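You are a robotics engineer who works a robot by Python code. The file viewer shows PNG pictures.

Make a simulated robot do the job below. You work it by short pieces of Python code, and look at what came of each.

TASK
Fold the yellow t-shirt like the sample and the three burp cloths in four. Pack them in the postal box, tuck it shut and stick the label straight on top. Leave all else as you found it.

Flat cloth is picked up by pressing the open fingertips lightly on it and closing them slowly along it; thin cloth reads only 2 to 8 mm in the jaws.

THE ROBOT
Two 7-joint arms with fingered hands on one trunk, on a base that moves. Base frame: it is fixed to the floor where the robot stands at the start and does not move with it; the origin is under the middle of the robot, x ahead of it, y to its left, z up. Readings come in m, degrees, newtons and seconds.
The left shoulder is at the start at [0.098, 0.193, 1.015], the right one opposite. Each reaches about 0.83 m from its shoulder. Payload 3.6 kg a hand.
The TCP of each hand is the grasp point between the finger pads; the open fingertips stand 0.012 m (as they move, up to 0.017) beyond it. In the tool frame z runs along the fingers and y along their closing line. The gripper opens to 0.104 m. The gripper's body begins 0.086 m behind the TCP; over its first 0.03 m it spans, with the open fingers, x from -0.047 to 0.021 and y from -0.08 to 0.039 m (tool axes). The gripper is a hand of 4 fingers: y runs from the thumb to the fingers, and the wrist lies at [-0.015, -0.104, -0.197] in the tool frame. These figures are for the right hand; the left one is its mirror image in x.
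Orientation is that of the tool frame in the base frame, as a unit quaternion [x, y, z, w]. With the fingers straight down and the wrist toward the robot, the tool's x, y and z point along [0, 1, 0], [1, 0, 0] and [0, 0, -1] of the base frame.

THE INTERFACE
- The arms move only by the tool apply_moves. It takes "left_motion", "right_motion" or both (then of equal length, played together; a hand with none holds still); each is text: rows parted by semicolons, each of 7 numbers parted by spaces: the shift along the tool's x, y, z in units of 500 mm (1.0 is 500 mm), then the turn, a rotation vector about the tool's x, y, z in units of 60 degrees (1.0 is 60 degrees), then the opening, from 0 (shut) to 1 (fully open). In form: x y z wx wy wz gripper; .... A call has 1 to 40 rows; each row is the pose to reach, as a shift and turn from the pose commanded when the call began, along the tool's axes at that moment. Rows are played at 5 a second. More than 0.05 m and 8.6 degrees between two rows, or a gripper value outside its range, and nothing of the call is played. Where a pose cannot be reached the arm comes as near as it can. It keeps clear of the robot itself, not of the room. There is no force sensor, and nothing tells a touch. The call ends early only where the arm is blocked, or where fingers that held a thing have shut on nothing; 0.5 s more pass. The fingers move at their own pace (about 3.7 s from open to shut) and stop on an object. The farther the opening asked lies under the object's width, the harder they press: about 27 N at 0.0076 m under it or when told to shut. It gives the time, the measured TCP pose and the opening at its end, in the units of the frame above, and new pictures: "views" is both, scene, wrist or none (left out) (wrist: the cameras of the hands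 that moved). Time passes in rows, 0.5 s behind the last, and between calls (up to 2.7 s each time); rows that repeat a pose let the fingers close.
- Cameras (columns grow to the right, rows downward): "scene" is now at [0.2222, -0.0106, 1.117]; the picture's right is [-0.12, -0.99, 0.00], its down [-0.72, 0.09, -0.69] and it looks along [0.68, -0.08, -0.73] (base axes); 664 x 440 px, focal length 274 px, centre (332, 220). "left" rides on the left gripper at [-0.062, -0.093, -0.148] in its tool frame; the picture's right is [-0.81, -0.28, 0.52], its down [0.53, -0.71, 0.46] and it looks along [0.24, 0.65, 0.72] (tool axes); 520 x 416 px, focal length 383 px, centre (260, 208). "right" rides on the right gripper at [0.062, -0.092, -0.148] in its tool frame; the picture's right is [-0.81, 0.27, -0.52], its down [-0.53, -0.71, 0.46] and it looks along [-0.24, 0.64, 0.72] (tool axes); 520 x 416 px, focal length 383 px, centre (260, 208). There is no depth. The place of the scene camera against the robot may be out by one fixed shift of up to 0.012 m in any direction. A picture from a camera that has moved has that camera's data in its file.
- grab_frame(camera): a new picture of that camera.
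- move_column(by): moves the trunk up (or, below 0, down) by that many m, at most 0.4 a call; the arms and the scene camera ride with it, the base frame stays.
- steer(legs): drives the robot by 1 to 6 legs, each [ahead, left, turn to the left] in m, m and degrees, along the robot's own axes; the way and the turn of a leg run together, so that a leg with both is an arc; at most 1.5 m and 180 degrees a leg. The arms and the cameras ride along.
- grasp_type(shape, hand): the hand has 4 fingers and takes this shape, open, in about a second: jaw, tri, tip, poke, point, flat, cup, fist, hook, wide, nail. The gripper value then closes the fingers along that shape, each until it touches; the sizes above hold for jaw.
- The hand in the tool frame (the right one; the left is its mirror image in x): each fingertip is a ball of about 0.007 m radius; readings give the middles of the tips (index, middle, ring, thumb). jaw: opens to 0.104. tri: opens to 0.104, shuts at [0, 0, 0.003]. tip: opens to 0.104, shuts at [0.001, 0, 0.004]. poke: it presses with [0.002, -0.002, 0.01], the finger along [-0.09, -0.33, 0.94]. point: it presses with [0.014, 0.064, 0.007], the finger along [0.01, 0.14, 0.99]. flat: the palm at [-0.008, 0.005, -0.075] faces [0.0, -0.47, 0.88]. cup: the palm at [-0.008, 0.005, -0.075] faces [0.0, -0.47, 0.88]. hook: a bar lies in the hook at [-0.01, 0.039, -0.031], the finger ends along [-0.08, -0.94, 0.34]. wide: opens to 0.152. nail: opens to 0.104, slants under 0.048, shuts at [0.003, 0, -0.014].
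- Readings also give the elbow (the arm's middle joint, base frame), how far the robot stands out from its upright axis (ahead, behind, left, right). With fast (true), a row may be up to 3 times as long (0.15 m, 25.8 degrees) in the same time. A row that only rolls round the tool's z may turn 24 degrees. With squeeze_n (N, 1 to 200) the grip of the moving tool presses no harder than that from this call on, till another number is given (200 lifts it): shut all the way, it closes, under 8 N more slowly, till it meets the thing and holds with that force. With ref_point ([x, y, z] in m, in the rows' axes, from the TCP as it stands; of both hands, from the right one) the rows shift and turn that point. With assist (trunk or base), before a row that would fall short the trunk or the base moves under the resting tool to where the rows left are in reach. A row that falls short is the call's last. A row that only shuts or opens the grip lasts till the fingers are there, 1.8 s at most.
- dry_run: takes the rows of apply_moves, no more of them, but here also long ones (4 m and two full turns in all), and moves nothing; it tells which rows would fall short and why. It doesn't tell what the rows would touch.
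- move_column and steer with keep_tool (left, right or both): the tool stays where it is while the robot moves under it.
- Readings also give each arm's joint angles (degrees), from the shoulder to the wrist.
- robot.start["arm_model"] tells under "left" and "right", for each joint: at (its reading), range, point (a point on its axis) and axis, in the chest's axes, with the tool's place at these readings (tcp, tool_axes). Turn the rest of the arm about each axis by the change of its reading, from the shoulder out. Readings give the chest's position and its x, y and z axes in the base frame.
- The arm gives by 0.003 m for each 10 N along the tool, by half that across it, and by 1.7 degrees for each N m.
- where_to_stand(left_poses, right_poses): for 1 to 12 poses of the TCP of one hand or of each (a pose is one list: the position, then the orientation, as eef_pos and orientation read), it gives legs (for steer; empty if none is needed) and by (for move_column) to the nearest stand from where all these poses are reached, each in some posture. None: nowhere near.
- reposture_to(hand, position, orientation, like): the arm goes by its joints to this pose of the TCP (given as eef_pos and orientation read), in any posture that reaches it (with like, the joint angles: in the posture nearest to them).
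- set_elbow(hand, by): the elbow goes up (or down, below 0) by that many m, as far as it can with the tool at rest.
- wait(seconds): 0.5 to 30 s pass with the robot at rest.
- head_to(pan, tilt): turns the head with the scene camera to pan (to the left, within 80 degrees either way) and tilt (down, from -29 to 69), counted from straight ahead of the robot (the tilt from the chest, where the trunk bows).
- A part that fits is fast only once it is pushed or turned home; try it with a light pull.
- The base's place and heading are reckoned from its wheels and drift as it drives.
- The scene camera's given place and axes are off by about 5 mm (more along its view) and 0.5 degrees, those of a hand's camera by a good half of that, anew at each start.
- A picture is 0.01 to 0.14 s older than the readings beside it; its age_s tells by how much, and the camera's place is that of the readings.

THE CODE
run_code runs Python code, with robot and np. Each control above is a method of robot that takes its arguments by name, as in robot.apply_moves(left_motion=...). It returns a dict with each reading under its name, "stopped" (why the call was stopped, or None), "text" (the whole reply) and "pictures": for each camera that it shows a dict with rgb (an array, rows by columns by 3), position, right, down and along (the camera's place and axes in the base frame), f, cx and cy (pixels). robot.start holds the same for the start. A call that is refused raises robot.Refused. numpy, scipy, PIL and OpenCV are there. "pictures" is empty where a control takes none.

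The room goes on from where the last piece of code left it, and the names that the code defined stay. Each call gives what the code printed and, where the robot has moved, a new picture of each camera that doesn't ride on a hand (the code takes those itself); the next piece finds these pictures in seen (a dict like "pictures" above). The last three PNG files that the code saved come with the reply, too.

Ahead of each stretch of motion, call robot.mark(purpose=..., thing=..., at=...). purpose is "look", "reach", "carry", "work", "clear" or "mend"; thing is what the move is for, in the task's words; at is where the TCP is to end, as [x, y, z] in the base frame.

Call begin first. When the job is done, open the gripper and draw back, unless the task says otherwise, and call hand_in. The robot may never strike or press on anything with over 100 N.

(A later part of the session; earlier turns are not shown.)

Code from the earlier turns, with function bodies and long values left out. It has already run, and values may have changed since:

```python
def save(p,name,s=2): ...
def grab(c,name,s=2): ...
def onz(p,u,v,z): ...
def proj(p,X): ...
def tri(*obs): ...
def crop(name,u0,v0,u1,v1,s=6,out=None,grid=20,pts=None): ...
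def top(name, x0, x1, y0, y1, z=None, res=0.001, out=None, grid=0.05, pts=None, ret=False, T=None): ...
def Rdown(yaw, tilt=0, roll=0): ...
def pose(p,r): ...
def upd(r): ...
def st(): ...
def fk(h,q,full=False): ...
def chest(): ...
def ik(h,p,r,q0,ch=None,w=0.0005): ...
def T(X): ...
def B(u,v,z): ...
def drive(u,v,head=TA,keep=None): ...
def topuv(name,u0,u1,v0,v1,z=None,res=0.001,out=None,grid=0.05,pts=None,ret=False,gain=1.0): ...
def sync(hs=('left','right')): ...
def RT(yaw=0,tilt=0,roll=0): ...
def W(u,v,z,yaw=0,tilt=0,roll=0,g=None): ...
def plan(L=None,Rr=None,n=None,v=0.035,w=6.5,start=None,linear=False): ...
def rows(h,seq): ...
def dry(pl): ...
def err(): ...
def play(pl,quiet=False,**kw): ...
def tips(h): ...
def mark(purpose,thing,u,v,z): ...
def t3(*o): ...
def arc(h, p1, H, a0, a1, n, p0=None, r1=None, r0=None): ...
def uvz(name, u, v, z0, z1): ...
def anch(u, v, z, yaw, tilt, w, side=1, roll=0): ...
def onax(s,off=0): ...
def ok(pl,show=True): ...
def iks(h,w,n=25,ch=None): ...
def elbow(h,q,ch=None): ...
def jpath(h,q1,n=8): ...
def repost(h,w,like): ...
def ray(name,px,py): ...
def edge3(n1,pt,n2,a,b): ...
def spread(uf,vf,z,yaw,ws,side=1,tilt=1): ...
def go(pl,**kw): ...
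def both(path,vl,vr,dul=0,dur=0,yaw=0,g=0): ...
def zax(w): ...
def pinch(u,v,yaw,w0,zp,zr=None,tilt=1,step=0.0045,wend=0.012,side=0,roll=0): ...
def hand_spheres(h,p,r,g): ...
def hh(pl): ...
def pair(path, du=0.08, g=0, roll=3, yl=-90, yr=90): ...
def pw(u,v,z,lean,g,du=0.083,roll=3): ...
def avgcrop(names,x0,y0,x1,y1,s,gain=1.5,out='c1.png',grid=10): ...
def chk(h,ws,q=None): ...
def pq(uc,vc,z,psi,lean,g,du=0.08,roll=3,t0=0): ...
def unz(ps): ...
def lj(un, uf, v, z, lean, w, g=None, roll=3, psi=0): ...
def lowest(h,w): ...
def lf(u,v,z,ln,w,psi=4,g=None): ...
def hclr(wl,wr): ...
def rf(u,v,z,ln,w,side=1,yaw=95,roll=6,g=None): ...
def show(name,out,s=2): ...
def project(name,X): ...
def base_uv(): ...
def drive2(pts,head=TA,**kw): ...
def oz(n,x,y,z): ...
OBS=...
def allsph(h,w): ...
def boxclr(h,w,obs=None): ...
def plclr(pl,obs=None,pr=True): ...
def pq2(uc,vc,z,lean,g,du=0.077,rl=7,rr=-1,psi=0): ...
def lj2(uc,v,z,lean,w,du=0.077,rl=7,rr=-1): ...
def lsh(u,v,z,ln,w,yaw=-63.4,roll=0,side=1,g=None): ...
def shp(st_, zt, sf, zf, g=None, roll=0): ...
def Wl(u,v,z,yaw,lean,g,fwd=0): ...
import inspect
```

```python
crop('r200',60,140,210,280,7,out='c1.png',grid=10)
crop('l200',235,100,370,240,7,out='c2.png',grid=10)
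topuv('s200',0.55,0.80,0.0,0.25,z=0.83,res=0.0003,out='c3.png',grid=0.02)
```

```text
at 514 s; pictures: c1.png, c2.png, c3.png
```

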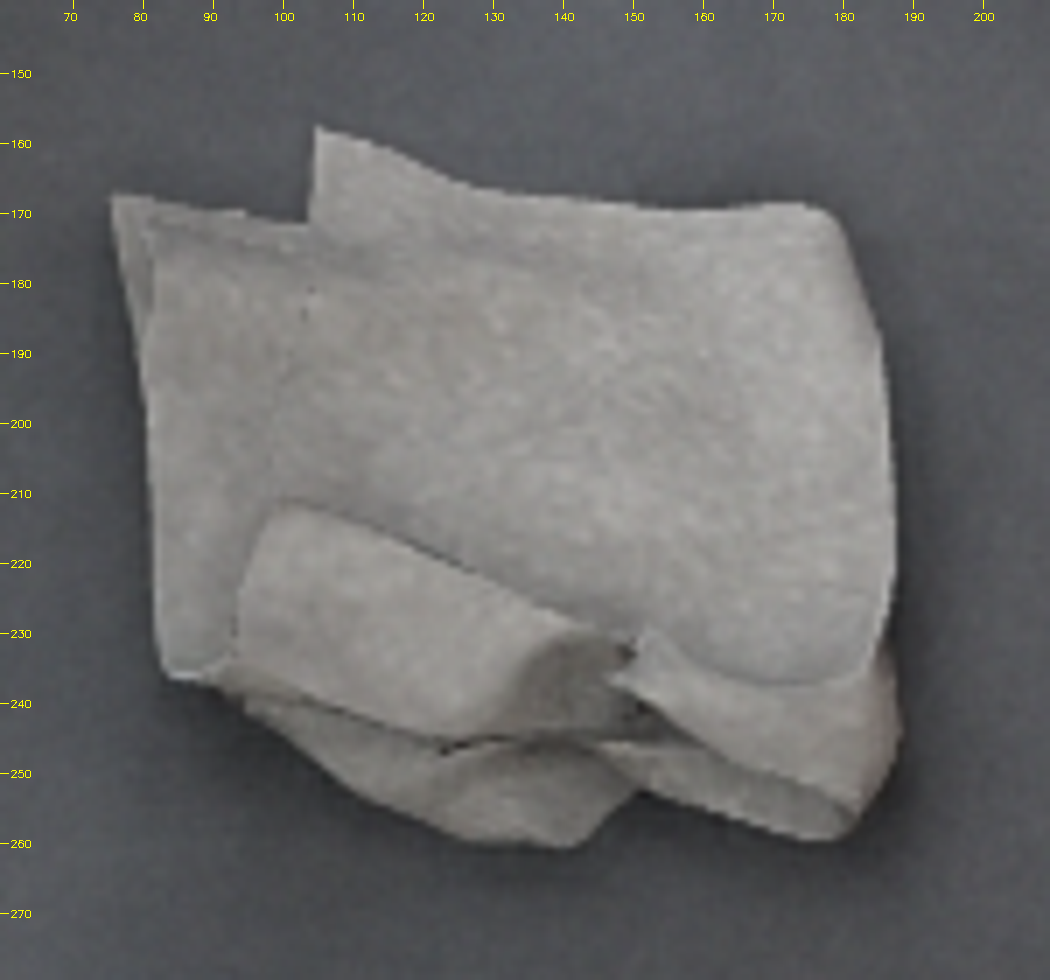

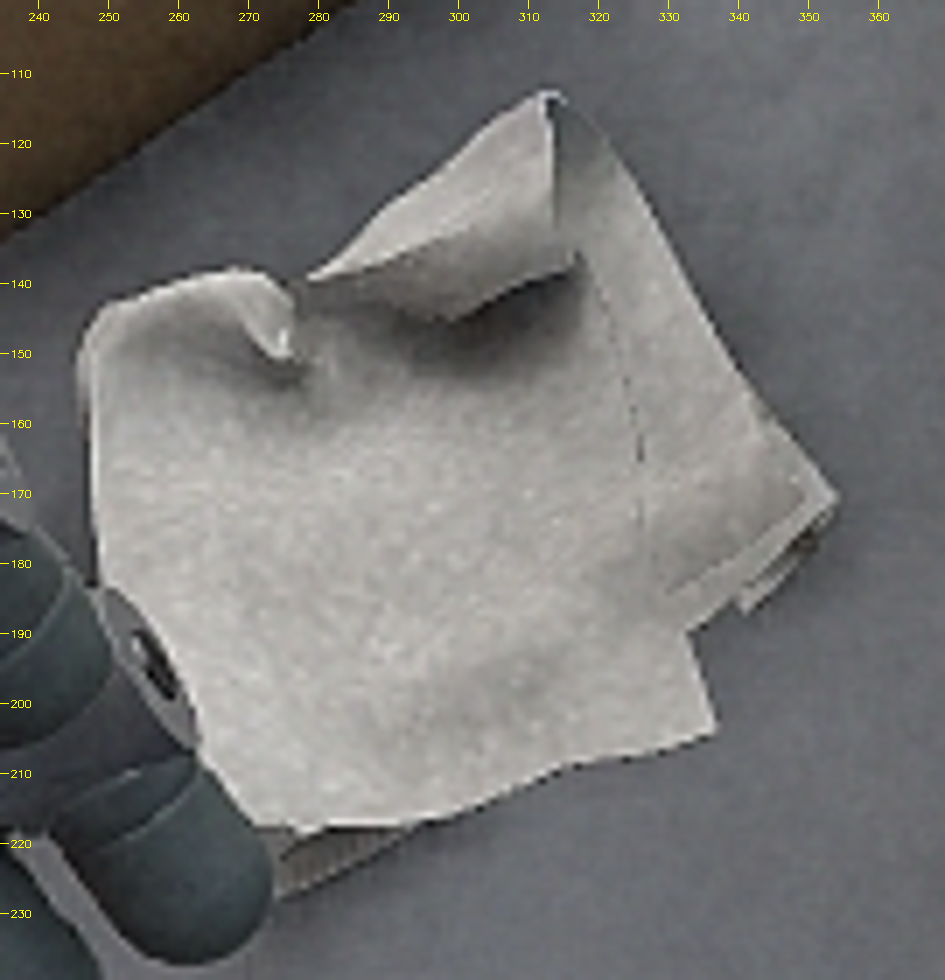

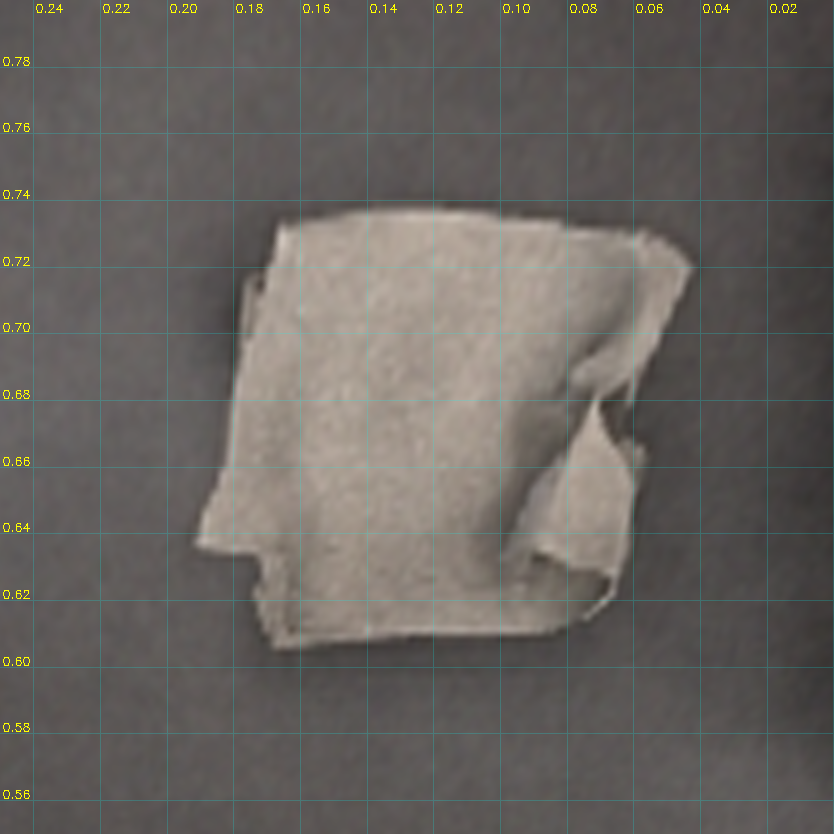

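```python
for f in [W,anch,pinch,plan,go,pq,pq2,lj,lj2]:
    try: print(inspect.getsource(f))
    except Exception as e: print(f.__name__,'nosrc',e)
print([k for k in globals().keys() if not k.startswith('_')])
print(pinch(0.65,0.18,90,0.044,0.8302,0.8325))
print(W(0.65,0.18,0.83,90,0,0,0.04))
print(OBS)
```

```text
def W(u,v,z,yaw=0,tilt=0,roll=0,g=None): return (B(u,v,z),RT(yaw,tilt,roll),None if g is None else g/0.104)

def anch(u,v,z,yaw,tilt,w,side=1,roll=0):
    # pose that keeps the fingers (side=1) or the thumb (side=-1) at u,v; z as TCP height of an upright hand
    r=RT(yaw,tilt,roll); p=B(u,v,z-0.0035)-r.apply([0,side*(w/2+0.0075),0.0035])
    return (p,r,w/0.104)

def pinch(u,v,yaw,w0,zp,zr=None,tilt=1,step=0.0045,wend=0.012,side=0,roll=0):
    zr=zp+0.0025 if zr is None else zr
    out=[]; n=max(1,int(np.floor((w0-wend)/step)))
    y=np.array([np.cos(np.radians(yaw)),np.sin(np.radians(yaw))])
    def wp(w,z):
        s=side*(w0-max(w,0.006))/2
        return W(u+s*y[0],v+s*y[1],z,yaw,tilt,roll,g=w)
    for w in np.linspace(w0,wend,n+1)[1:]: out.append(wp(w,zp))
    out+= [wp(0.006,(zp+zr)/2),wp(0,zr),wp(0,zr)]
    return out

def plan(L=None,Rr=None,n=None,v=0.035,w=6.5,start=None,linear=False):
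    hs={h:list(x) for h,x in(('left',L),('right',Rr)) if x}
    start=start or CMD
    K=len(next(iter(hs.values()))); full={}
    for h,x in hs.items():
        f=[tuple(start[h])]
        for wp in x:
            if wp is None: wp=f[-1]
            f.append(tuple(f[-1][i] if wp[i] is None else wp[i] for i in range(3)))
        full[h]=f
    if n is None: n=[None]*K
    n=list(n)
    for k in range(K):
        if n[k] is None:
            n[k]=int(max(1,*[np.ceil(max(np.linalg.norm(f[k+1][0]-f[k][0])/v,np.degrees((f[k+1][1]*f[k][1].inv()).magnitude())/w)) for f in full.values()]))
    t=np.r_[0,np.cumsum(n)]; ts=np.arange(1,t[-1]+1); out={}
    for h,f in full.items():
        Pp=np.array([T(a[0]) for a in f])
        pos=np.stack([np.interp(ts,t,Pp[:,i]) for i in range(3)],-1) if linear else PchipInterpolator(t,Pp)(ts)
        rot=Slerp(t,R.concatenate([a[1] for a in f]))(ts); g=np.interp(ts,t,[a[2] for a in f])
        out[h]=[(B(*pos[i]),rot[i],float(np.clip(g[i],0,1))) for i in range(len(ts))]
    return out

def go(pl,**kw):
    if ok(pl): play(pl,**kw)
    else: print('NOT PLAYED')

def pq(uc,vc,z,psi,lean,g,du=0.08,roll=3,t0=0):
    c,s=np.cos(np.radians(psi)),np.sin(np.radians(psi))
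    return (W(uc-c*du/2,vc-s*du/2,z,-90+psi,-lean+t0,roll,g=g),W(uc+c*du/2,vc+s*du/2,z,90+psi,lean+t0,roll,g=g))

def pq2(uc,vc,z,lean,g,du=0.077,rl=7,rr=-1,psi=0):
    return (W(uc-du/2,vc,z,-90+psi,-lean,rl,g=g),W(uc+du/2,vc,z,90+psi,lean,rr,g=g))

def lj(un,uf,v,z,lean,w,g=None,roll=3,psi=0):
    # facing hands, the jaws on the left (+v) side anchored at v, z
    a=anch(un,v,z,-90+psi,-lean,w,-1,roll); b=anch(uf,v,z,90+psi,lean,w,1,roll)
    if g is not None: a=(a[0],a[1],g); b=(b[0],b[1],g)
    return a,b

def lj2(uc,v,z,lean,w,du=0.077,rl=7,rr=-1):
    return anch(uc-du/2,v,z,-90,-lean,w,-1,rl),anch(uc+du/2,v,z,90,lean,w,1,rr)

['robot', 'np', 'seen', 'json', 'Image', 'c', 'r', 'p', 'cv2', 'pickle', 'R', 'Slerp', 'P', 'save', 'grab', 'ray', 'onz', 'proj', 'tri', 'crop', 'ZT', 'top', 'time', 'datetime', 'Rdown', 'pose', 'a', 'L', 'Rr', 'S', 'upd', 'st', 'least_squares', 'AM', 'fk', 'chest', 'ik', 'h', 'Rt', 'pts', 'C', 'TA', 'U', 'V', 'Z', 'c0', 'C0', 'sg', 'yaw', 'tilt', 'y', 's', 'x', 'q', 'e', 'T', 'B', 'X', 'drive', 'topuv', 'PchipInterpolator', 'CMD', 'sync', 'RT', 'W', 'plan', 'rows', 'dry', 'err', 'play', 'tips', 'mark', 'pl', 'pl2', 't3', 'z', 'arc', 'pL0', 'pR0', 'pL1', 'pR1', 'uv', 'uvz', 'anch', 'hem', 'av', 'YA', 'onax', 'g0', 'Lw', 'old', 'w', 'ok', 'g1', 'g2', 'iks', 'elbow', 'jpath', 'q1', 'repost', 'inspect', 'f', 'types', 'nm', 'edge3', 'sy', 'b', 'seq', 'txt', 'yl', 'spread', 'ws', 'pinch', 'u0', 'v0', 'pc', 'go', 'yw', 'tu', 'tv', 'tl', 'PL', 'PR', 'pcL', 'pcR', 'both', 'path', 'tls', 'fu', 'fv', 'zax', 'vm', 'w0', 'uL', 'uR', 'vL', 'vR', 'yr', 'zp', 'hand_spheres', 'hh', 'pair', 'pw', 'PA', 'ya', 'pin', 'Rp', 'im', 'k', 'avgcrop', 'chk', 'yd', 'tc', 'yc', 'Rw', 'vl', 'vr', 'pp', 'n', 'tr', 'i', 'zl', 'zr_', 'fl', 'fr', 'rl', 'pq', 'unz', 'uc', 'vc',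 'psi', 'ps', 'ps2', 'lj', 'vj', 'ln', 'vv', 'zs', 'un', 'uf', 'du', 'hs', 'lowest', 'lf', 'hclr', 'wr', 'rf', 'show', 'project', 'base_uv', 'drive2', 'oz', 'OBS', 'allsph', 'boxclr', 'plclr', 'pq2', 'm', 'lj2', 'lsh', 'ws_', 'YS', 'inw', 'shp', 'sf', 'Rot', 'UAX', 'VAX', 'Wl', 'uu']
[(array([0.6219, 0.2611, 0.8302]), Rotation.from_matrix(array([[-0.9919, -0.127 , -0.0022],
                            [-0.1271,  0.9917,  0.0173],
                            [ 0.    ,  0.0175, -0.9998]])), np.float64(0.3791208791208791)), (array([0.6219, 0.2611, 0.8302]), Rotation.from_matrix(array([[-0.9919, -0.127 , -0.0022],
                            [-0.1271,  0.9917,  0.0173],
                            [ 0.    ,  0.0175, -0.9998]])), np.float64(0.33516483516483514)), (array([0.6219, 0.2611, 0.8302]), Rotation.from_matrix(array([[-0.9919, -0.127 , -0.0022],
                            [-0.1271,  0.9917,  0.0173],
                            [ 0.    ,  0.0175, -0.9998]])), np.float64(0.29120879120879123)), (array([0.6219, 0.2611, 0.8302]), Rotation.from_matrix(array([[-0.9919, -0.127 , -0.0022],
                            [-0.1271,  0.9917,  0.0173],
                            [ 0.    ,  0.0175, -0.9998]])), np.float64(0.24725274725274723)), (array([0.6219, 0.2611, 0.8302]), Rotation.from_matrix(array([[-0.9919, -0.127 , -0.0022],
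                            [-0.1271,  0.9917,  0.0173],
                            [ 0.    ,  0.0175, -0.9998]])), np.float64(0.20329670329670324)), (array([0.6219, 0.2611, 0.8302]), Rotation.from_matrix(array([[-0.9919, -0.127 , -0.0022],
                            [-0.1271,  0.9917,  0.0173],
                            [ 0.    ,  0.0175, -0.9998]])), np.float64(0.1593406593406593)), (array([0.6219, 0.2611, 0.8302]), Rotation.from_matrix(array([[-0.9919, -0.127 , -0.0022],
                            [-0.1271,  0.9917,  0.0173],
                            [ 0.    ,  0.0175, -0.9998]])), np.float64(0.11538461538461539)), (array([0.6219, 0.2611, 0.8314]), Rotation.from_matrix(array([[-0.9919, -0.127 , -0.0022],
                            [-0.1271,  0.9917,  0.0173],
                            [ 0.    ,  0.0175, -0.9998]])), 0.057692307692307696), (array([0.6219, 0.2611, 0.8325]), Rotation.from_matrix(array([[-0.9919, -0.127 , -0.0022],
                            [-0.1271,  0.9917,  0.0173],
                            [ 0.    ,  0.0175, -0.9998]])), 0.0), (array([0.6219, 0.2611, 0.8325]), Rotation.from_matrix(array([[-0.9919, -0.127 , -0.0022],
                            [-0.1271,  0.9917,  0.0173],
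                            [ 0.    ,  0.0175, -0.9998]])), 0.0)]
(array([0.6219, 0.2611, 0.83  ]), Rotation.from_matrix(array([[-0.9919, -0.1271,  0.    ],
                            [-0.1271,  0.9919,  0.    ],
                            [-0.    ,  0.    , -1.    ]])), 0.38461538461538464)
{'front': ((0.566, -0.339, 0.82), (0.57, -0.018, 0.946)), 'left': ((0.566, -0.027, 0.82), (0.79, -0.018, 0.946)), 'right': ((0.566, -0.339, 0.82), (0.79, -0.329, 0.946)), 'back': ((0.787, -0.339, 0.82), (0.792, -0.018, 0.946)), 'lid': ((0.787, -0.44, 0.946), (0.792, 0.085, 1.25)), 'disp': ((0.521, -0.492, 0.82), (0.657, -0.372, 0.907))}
at 514 s; pictures: none, as the robot has not moved
```

```python
import linecache
w0=0.036
Rr=[W(0.645,0.07,1.01,75,-1,0,g=0.042),W(0.650,0.15,0.91,90,-3,0,g=w0),anch(0.649,0.184,0.858,93,-3,w0,1)]
L=[W(0.65,0.35,0.99,-88,0,0,g=0.042),W(0.635,0.34,0.95,-88,0,0,g=0.04),W(0.63,0.335,0.93,-88,0,0,g=0.04)]
chk('right',Rr); chk('left',L)
pl=plan(L,Rr,n=[4,4,3]); c=hh(pl); m=plclr(pl); print(np.round(c,3))
if min(c)>0.008 and m>0.008:
    mark('reach','white burp cloth',0.650,0.16,0.858)
    go(pl)
    grab('scene','s240',0); grab('left','l240',2); grab('right','r240',2)
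    crop('s240',350,130,480,240,8,out='c1.png',grid=10)
print(tips('right'))
```

```text
right [0.645 0.07  1.01 ] [ 94.  74. -67. 114. 108. -67. -40.] 0.0
right [0.65 0.15 0.91] [ 88.  57. -75. 108.  98. -62. -47.] 0.0
right [0.65  0.159 0.859] [ 83.  53. -77. 103.  96. -59. -53.] 0.0
left [0.65 0.35 0.99] [ 89.  45. -63. 112.  93. -71. -27.] 0.0
left [0.635 0.34  0.95 ] [ 85.  45. -66. 115.  88. -66. -26.] 0.0
left [0.63  0.335 0.93 ] [ 83.  44. -68. 115.  85. -65. -26.] 0.0
{}
[0.231 0.201 0.173 0.147 0.121 0.095 0.076 0.07  0.068 0.067 0.068]
["left joints allow a turn about the tool's z of: [170.0, -100.0]", "right joints allow a turn about the tool's z of: [130.0, -150.0]"]
rows 11 clock 516.5
left at [0.6302 0.3348 0.9293] off mm [ 0.2 -0.2 -0.7] deg 0.26 w 0.0404 jaw q [81.9, 44.1, -66.7, 114.4, 85.1, -65.0, -26.4]
right at [0.6495 0.1589 0.8586] off mm [-0.9  0.1 -0.7] deg 0.16 w 0.0374 jaw q [83.0, 53.3, -77.0, 103.1, 96.3, -59.4, -53.1]
[[0.642  0.1832 0.8534]
 [0.6592 0.1839 0.8531]
 [0.6752 0.1863 0.8569]
 [0.6509 0.1334 0.8569]]
at 516 s; pictures: scene, l240.png, r240.png, c1.png
```

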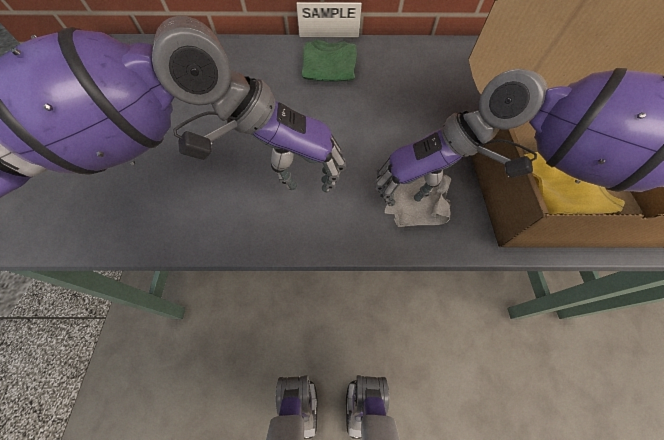

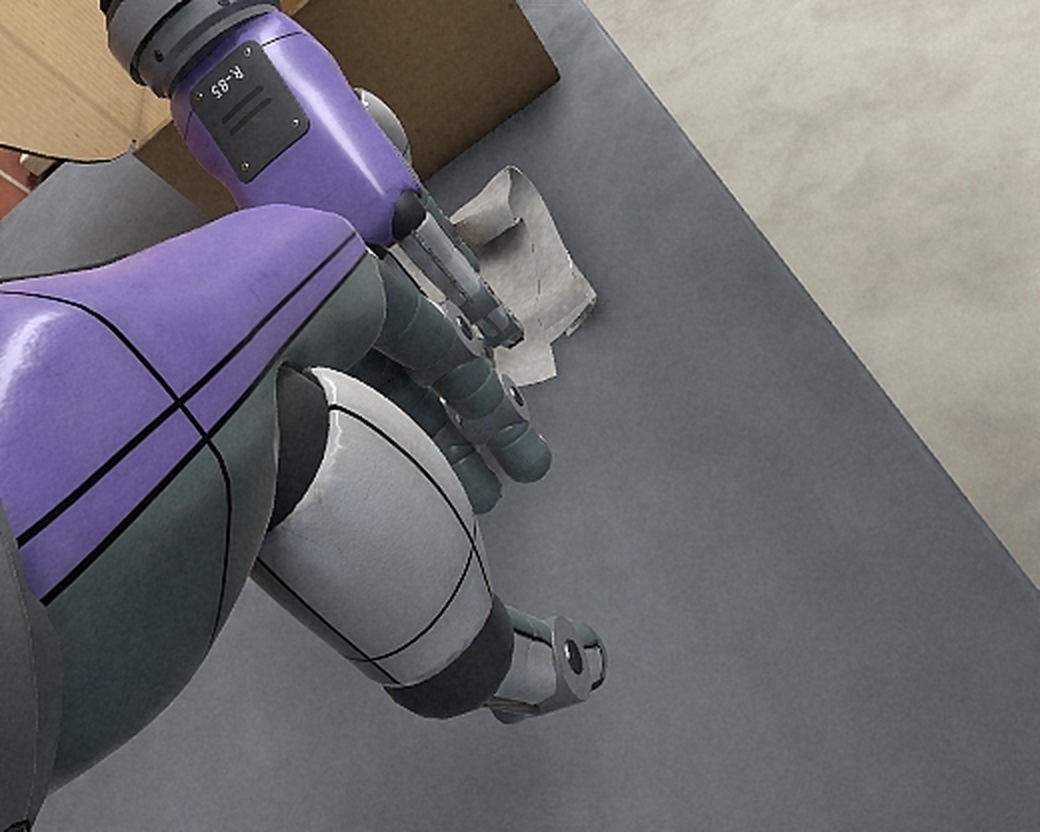

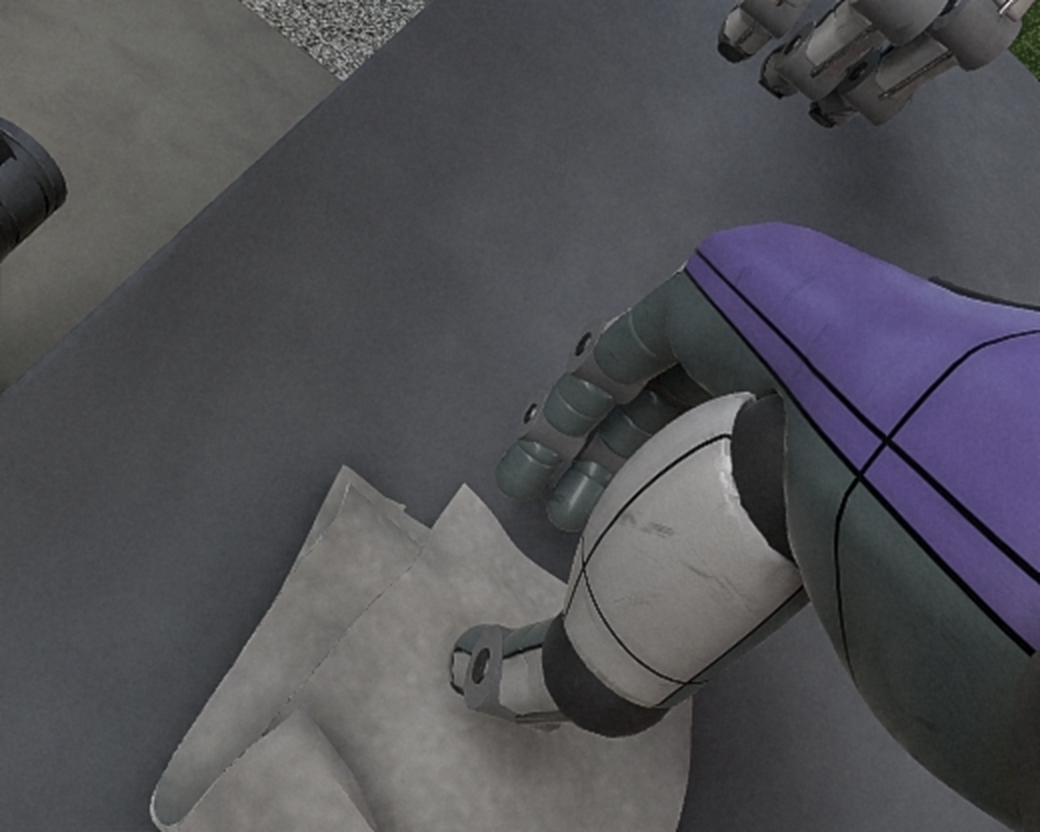

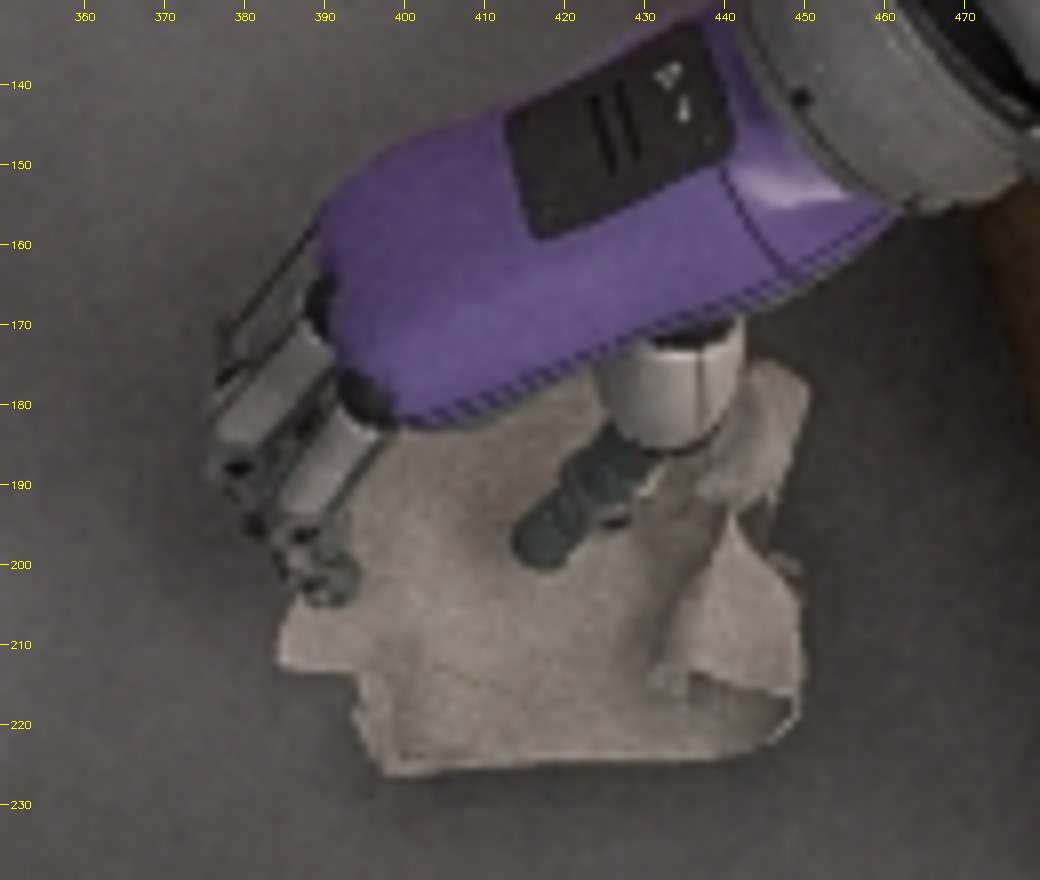

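```python
print('c1',t3(('r240',232.5,242),('l240',277.5,188),('r200',104.7,157.5)))
print('c3',t3(('r240',172,232.5),('l240',298,150),('r200',75.5,167.2)))
print('c2',t3(('r240',174,242),('r200',80.5,171.5)))
print('c4',t3(('r240',202.5,253),('l240',284,168)))
for p in [(217,264),(208,281),(190,298),(170,320),(150,347),(260,276),(280,290)]:
    print(p,np.round(oz('r240',*p,0.826),4),np.round(oz('r240',*p,0.834),4))
crop('r240',140,215,300,370,6,out='c1.png',grid=10)
```

```text
c1 (array([0.6369, 0.191 , 0.8244]), [0.0011, 0.0022, 0.0011])
c3 (array([0.6038, 0.1703, 0.8306]), [0.0013, 0.0023, 0.0013])
c2 (array([0.6096, 0.1678, 0.8272]), [0.0012, 0.0012])
c4 (array([0.6235, 0.174 , 0.8244]), [0.002, 0.002])
(217, 264) [0.6355 0.1727 0.826 ] [0.6336 0.1683 0.834 ]
(208, 281) [0.6354 0.1612 0.826 ] [0.6335 0.1573 0.834 ]
(190, 298) [0.6311 0.1478 0.826 ] [0.6295 0.1445 0.834 ]
(170, 320) [0.6276 0.133  0.826 ] [0.626  0.1303 0.834 ]
(150, 347) [0.6255 0.1177 0.826 ] [0.6241 0.1157 0.834 ]
(260, 276) [0.6617 0.1817 0.826 ] [0.6587 0.177  0.834 ]
(280, 290) [0.6768 0.1814 0.826 ] [0.6732 0.1767 0.834 ]
at 516 s; pictures: c1.png
```

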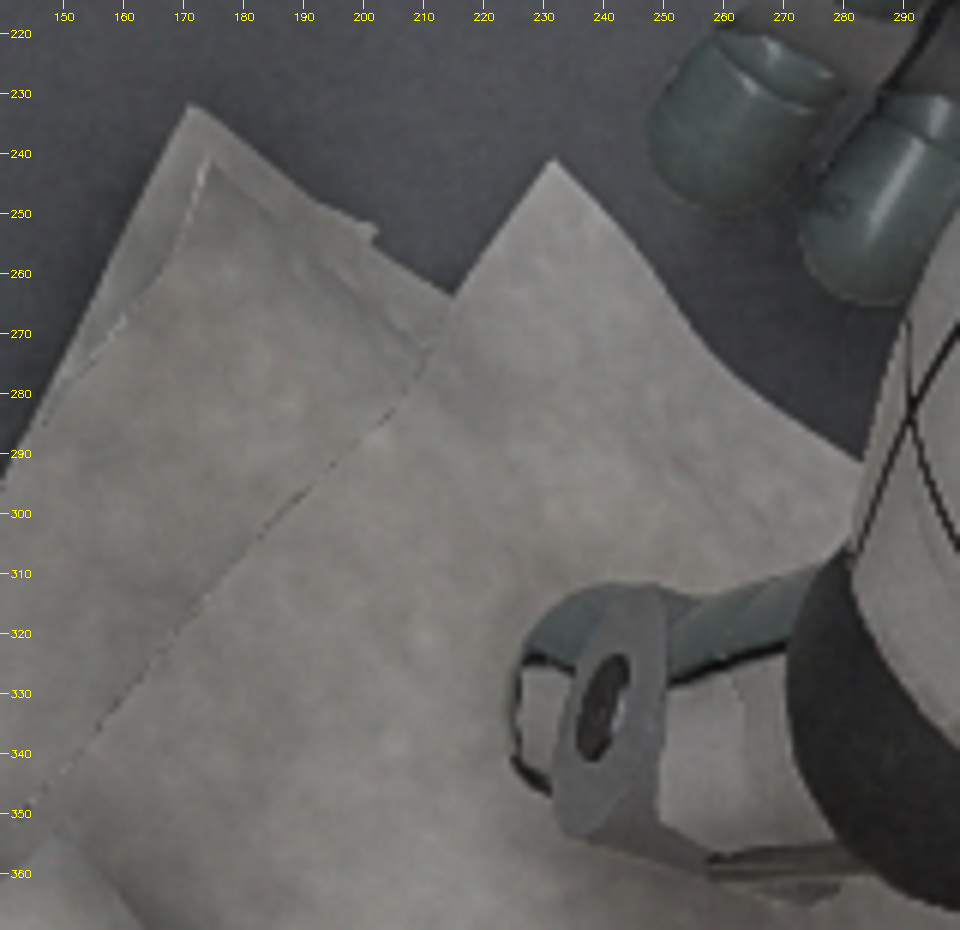

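```python
Rr=[anch(0.648,0.184,0.8315,93,-3,0.036,1)]; n=[3]
for i,w in enumerate((0.031,0.026,0.021,0.016,0.012)):
    Rr.append(anch(0.648,0.184-0.0004*(i+1),0.8315,93,[-3,-3,-2.5,-2,-1][i],w,1)); n.append(1)
Rr+=[anch(0.648,0.182,0.832,93,0,0.006,1),anch(0.648,0.182,0.8328,93,0,0.0,1),anch(0.648,0.182,0.8328,93,0,0.0,1)]; n+=[1,1,1]
Rr+=[W(0.650,0.172,0.85,91,0,0,g=0),W(0.658,0.158,0.88,85,0,0,g=0)]; n+=[2,2]
pl=plan(None,Rr,n=n); m=plclr(pl)
mark('mend','white burp cloth',0.658,0.158,0.88)
if m>0.008: go(pl,squeeze_n=14)
grab('scene','s241',0); grab('left','l241',2); grab('right','r241',2)
crop('s241',350,130,480,240,8,out='c1.png',grid=10)
```

```text
{}
["right joints allow a turn about the tool's z of: [180.0, -150.0]"]
rows 15 clock 520.0
left at [0.6303 0.3349 0.9298] off mm [ 0.3 -0.1 -0.2] deg 0.26 w 0.0404 jaw q [81.9, 44.2, -66.7, 114.5, 85.1, -65.0, -26.4]
right at [0.6569 0.1582 0.8801] off mm [-1.1  0.2  0.1] deg 0.28 w 0.0076 jaw q [82.1, 56.3, -73.6, 106.2, 95.8, -56.3, -45.7]
at 521 s; pictures: scene, l241.png, r241.png, c1.png
```

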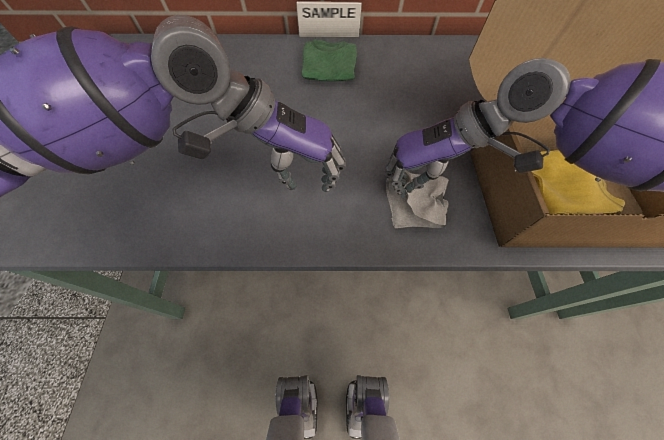

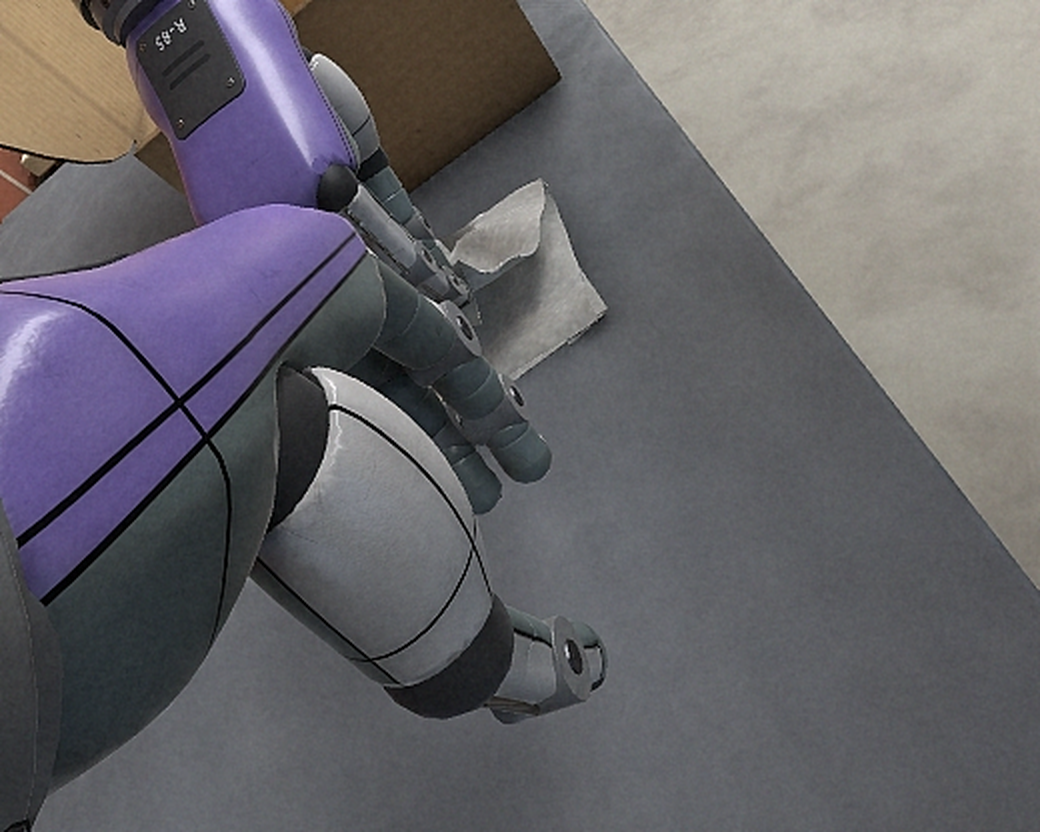

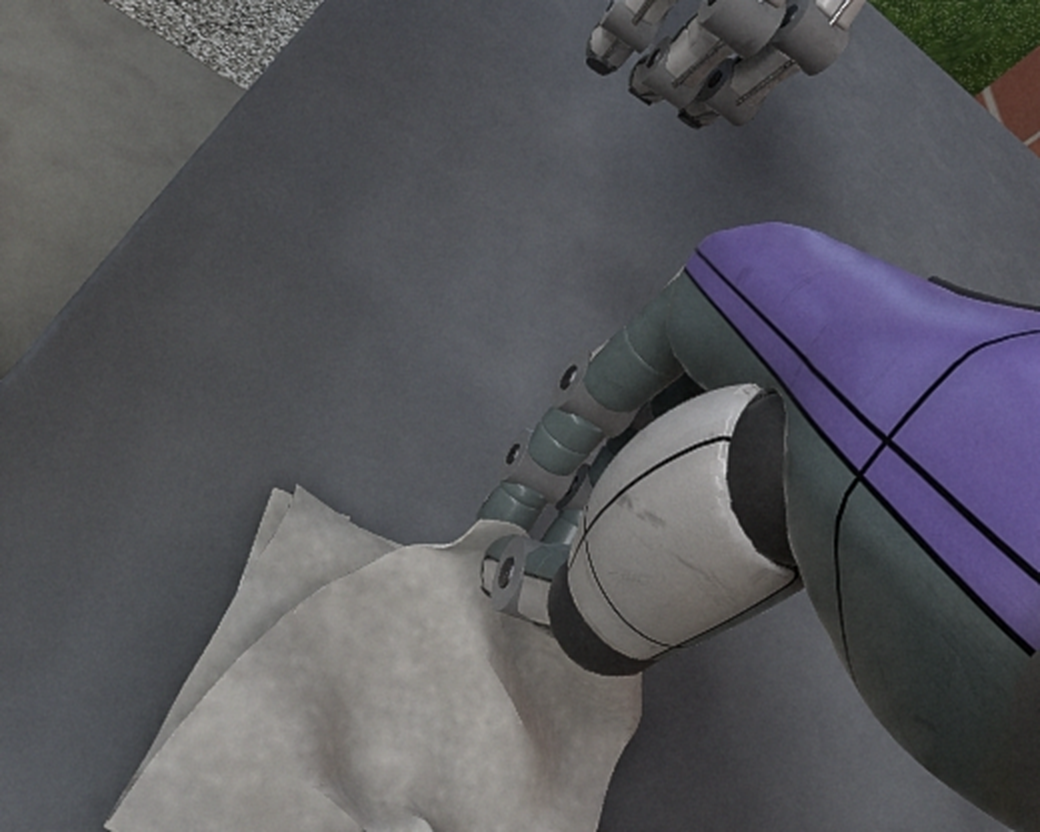

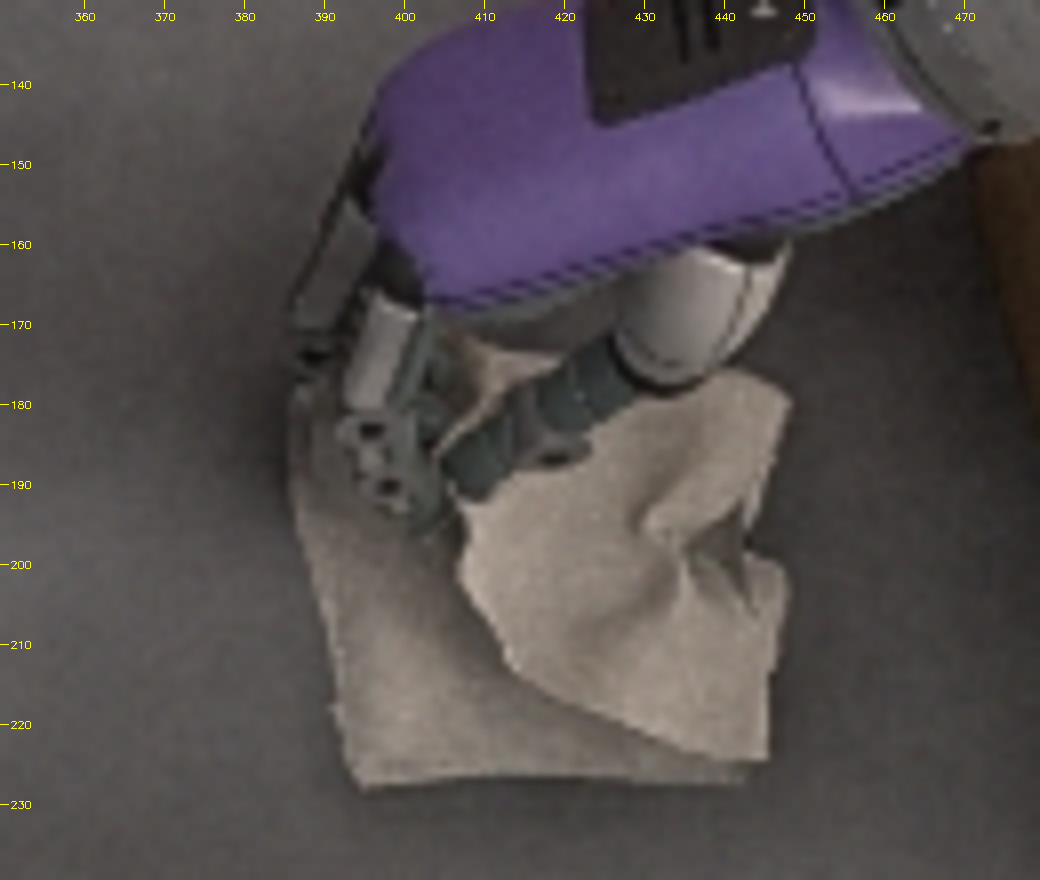

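```python
print('c2',t3(('r241',148,242.5),('l241',303,155)))
print('c3',t3(('r241',137,244),('l241',303,155)))
print(np.round(oz('r241',148,242.5,0.83),4),np.round(oz('r241',137,244,0.828),4),np.round(oz('r241',174,258,0.824),4))
crop('l241',255,120,325,200,12,out='c1.png',grid=10)
for yr,ur,vr,zr in ((85,0.69,0.09,0.925),(85,0.70,0.10,0.925),(70,0.70,0.09,0.925),(90,0.70,0.11,0.93),(90,0.695,0.11,0.92)):
    for yl in (-90,-75,-60):
        print(yr,ur,vr,zr,yl,hclr(W(0.616,0.15,0.834,yl,0,0,g=0.036),W(ur,vr,zr,yr,0,0,g=0))[0],hclr(W(0.616,0.15,0.87,yl,0,0,g=0.036),W(ur,vr,zr,yr,0,0,g=0))[0],round(min(boxclr('right',W(ur,vr,zr,yr,0,0,g=0)).values()),3))
```

```text
c2 (array([0.6042, 0.1779, 0.83  ]), [0.0045, 0.0045])
c3 (array([0.6019, 0.1757, 0.8274]), [0.0019, 0.0019])
[0.6087 0.1783 0.83  ] [0.6038 0.1756 0.828 ] [0.6269 0.1798 0.824 ]
85 0.69 0.09 0.925 -90 0.018 0.013 0.039
85 0.69 0.09 0.925 -75 0.018 0.008 0.039
85 0.69 0.09 0.925 -60 0.022 0.008 0.039
85 0.7 0.1 0.925 -90 0.025 0.023 0.029
85 0.7 0.1 0.925 -75 0.022 0.017 0.029
85 0.7 0.1 0.925 -60 0.024 0.012 0.029
70 0.7 0.09 0.925 -90 0.031 0.03 0.036
70 0.7 0.09 0.925 -75 0.029 0.02 0.036
70 0.7 0.09 0.925 -60 0.032 0.018 0.036
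90 0.7 0.11 0.93 -90 0.023 0.02 0.02
90 0.7 0.11 0.93 -75 0.019 0.016 0.02
90 0.7 0.11 0.93 -60 0.02 0.01 0.02
90 0.695 0.11 0.92 -90 0.017 0.014 0.025
90 0.695 0.11 0.92 -75 0.012 0.01 0.025
90 0.695 0.11 0.92 -60 0.012 0.002 0.025
at 521 s; pictures: c1.png
```

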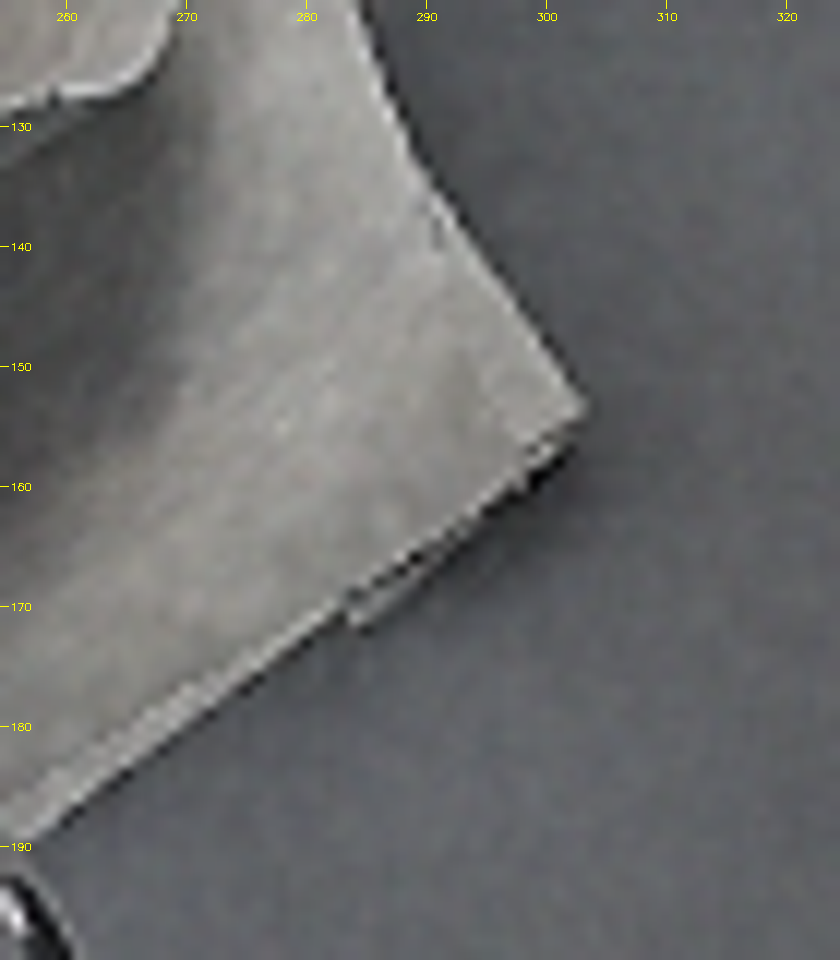

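```python
Rr=[W(0.680,0.125,0.905,78,0,0,g=0),W(0.696,0.098,0.92,70,0,0,g=0),W(0.698,0.095,0.921,69,0,0,g=0)]
L=[W(0.622,0.285,0.91,-88,0,0,g=0.04),W(0.62,0.20,0.882,-88,0,0,g=0.04),anch(0.620,0.171,0.862,-87,0,0.04,-1)]
chk('right',Rr); chk('left',L)
pl=plan(L,Rr,n=[3,3,3]); c=hh(pl); m=plclr(pl); print(np.round(c,3))
if min(c)>0.008 and m>0.008:
    mark('mend','white burp cloth',0.621,0.144,0.862)
    go(pl)
    grab('scene','s242',0); grab('left','l242',2); grab('right','r242',2)
    crop('s242',350,130,480,240,8,out='c1.png',grid=10)
print(tips('left'))
```

```text
right [0.68  0.125 0.905] [ 84.  60. -71. 104.  98. -57. -44.] 0.0
right [0.696 0.098 0.92 ] [ 85.  63. -70. 103.  98. -56. -39.] 0.0
right [0.698 0.095 0.921] [ 85.  63. -70. 103.  98. -56. -38.] 0.0
left [0.622 0.285 0.91 ] [ 81.  36. -70. 113.  77. -64. -20.] 0.0
left [0.62  0.2   0.882] [ 80.  22. -75. 104.  68. -62. -14.] 0.0
left [0.621 0.144 0.862] [ 80.  12. -77.  94.  64. -60. -12.] 0.0
{}
[0.069 0.062 0.053 0.044 0.038 0.033 0.026 0.022 0.02 ]
["left joints allow a turn about the tool's z of: [70.0, -110.0]", "right joints allow a turn about the tool's z of: [180.0, -150.0]"]
rows 9 clock 523.8
left at [0.6216 0.1438 0.8622] off mm [0.2 0.2 0.2] deg 0.37 w 0.0404 jaw q [80.1, 11.7, -77.2, 94.3, 64.1, -60.4, -11.8]
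right at [0.6971 0.0955 0.9209] off mm [-0.9  0.5 -0.1] deg 0.3 w 0.0076 jaw q [86.0, 63.1, -71.1, 103.2, 98.3, -55.8, -38.0]
[[0.6163 0.1165 0.8577]
 [0.6341 0.1169 0.8583]
 [0.6504 0.1177 0.8619]
 [0.62   0.1719 0.8594]]
at 524 s; pictures: scene, l242.png, r242.png, c1.png
```

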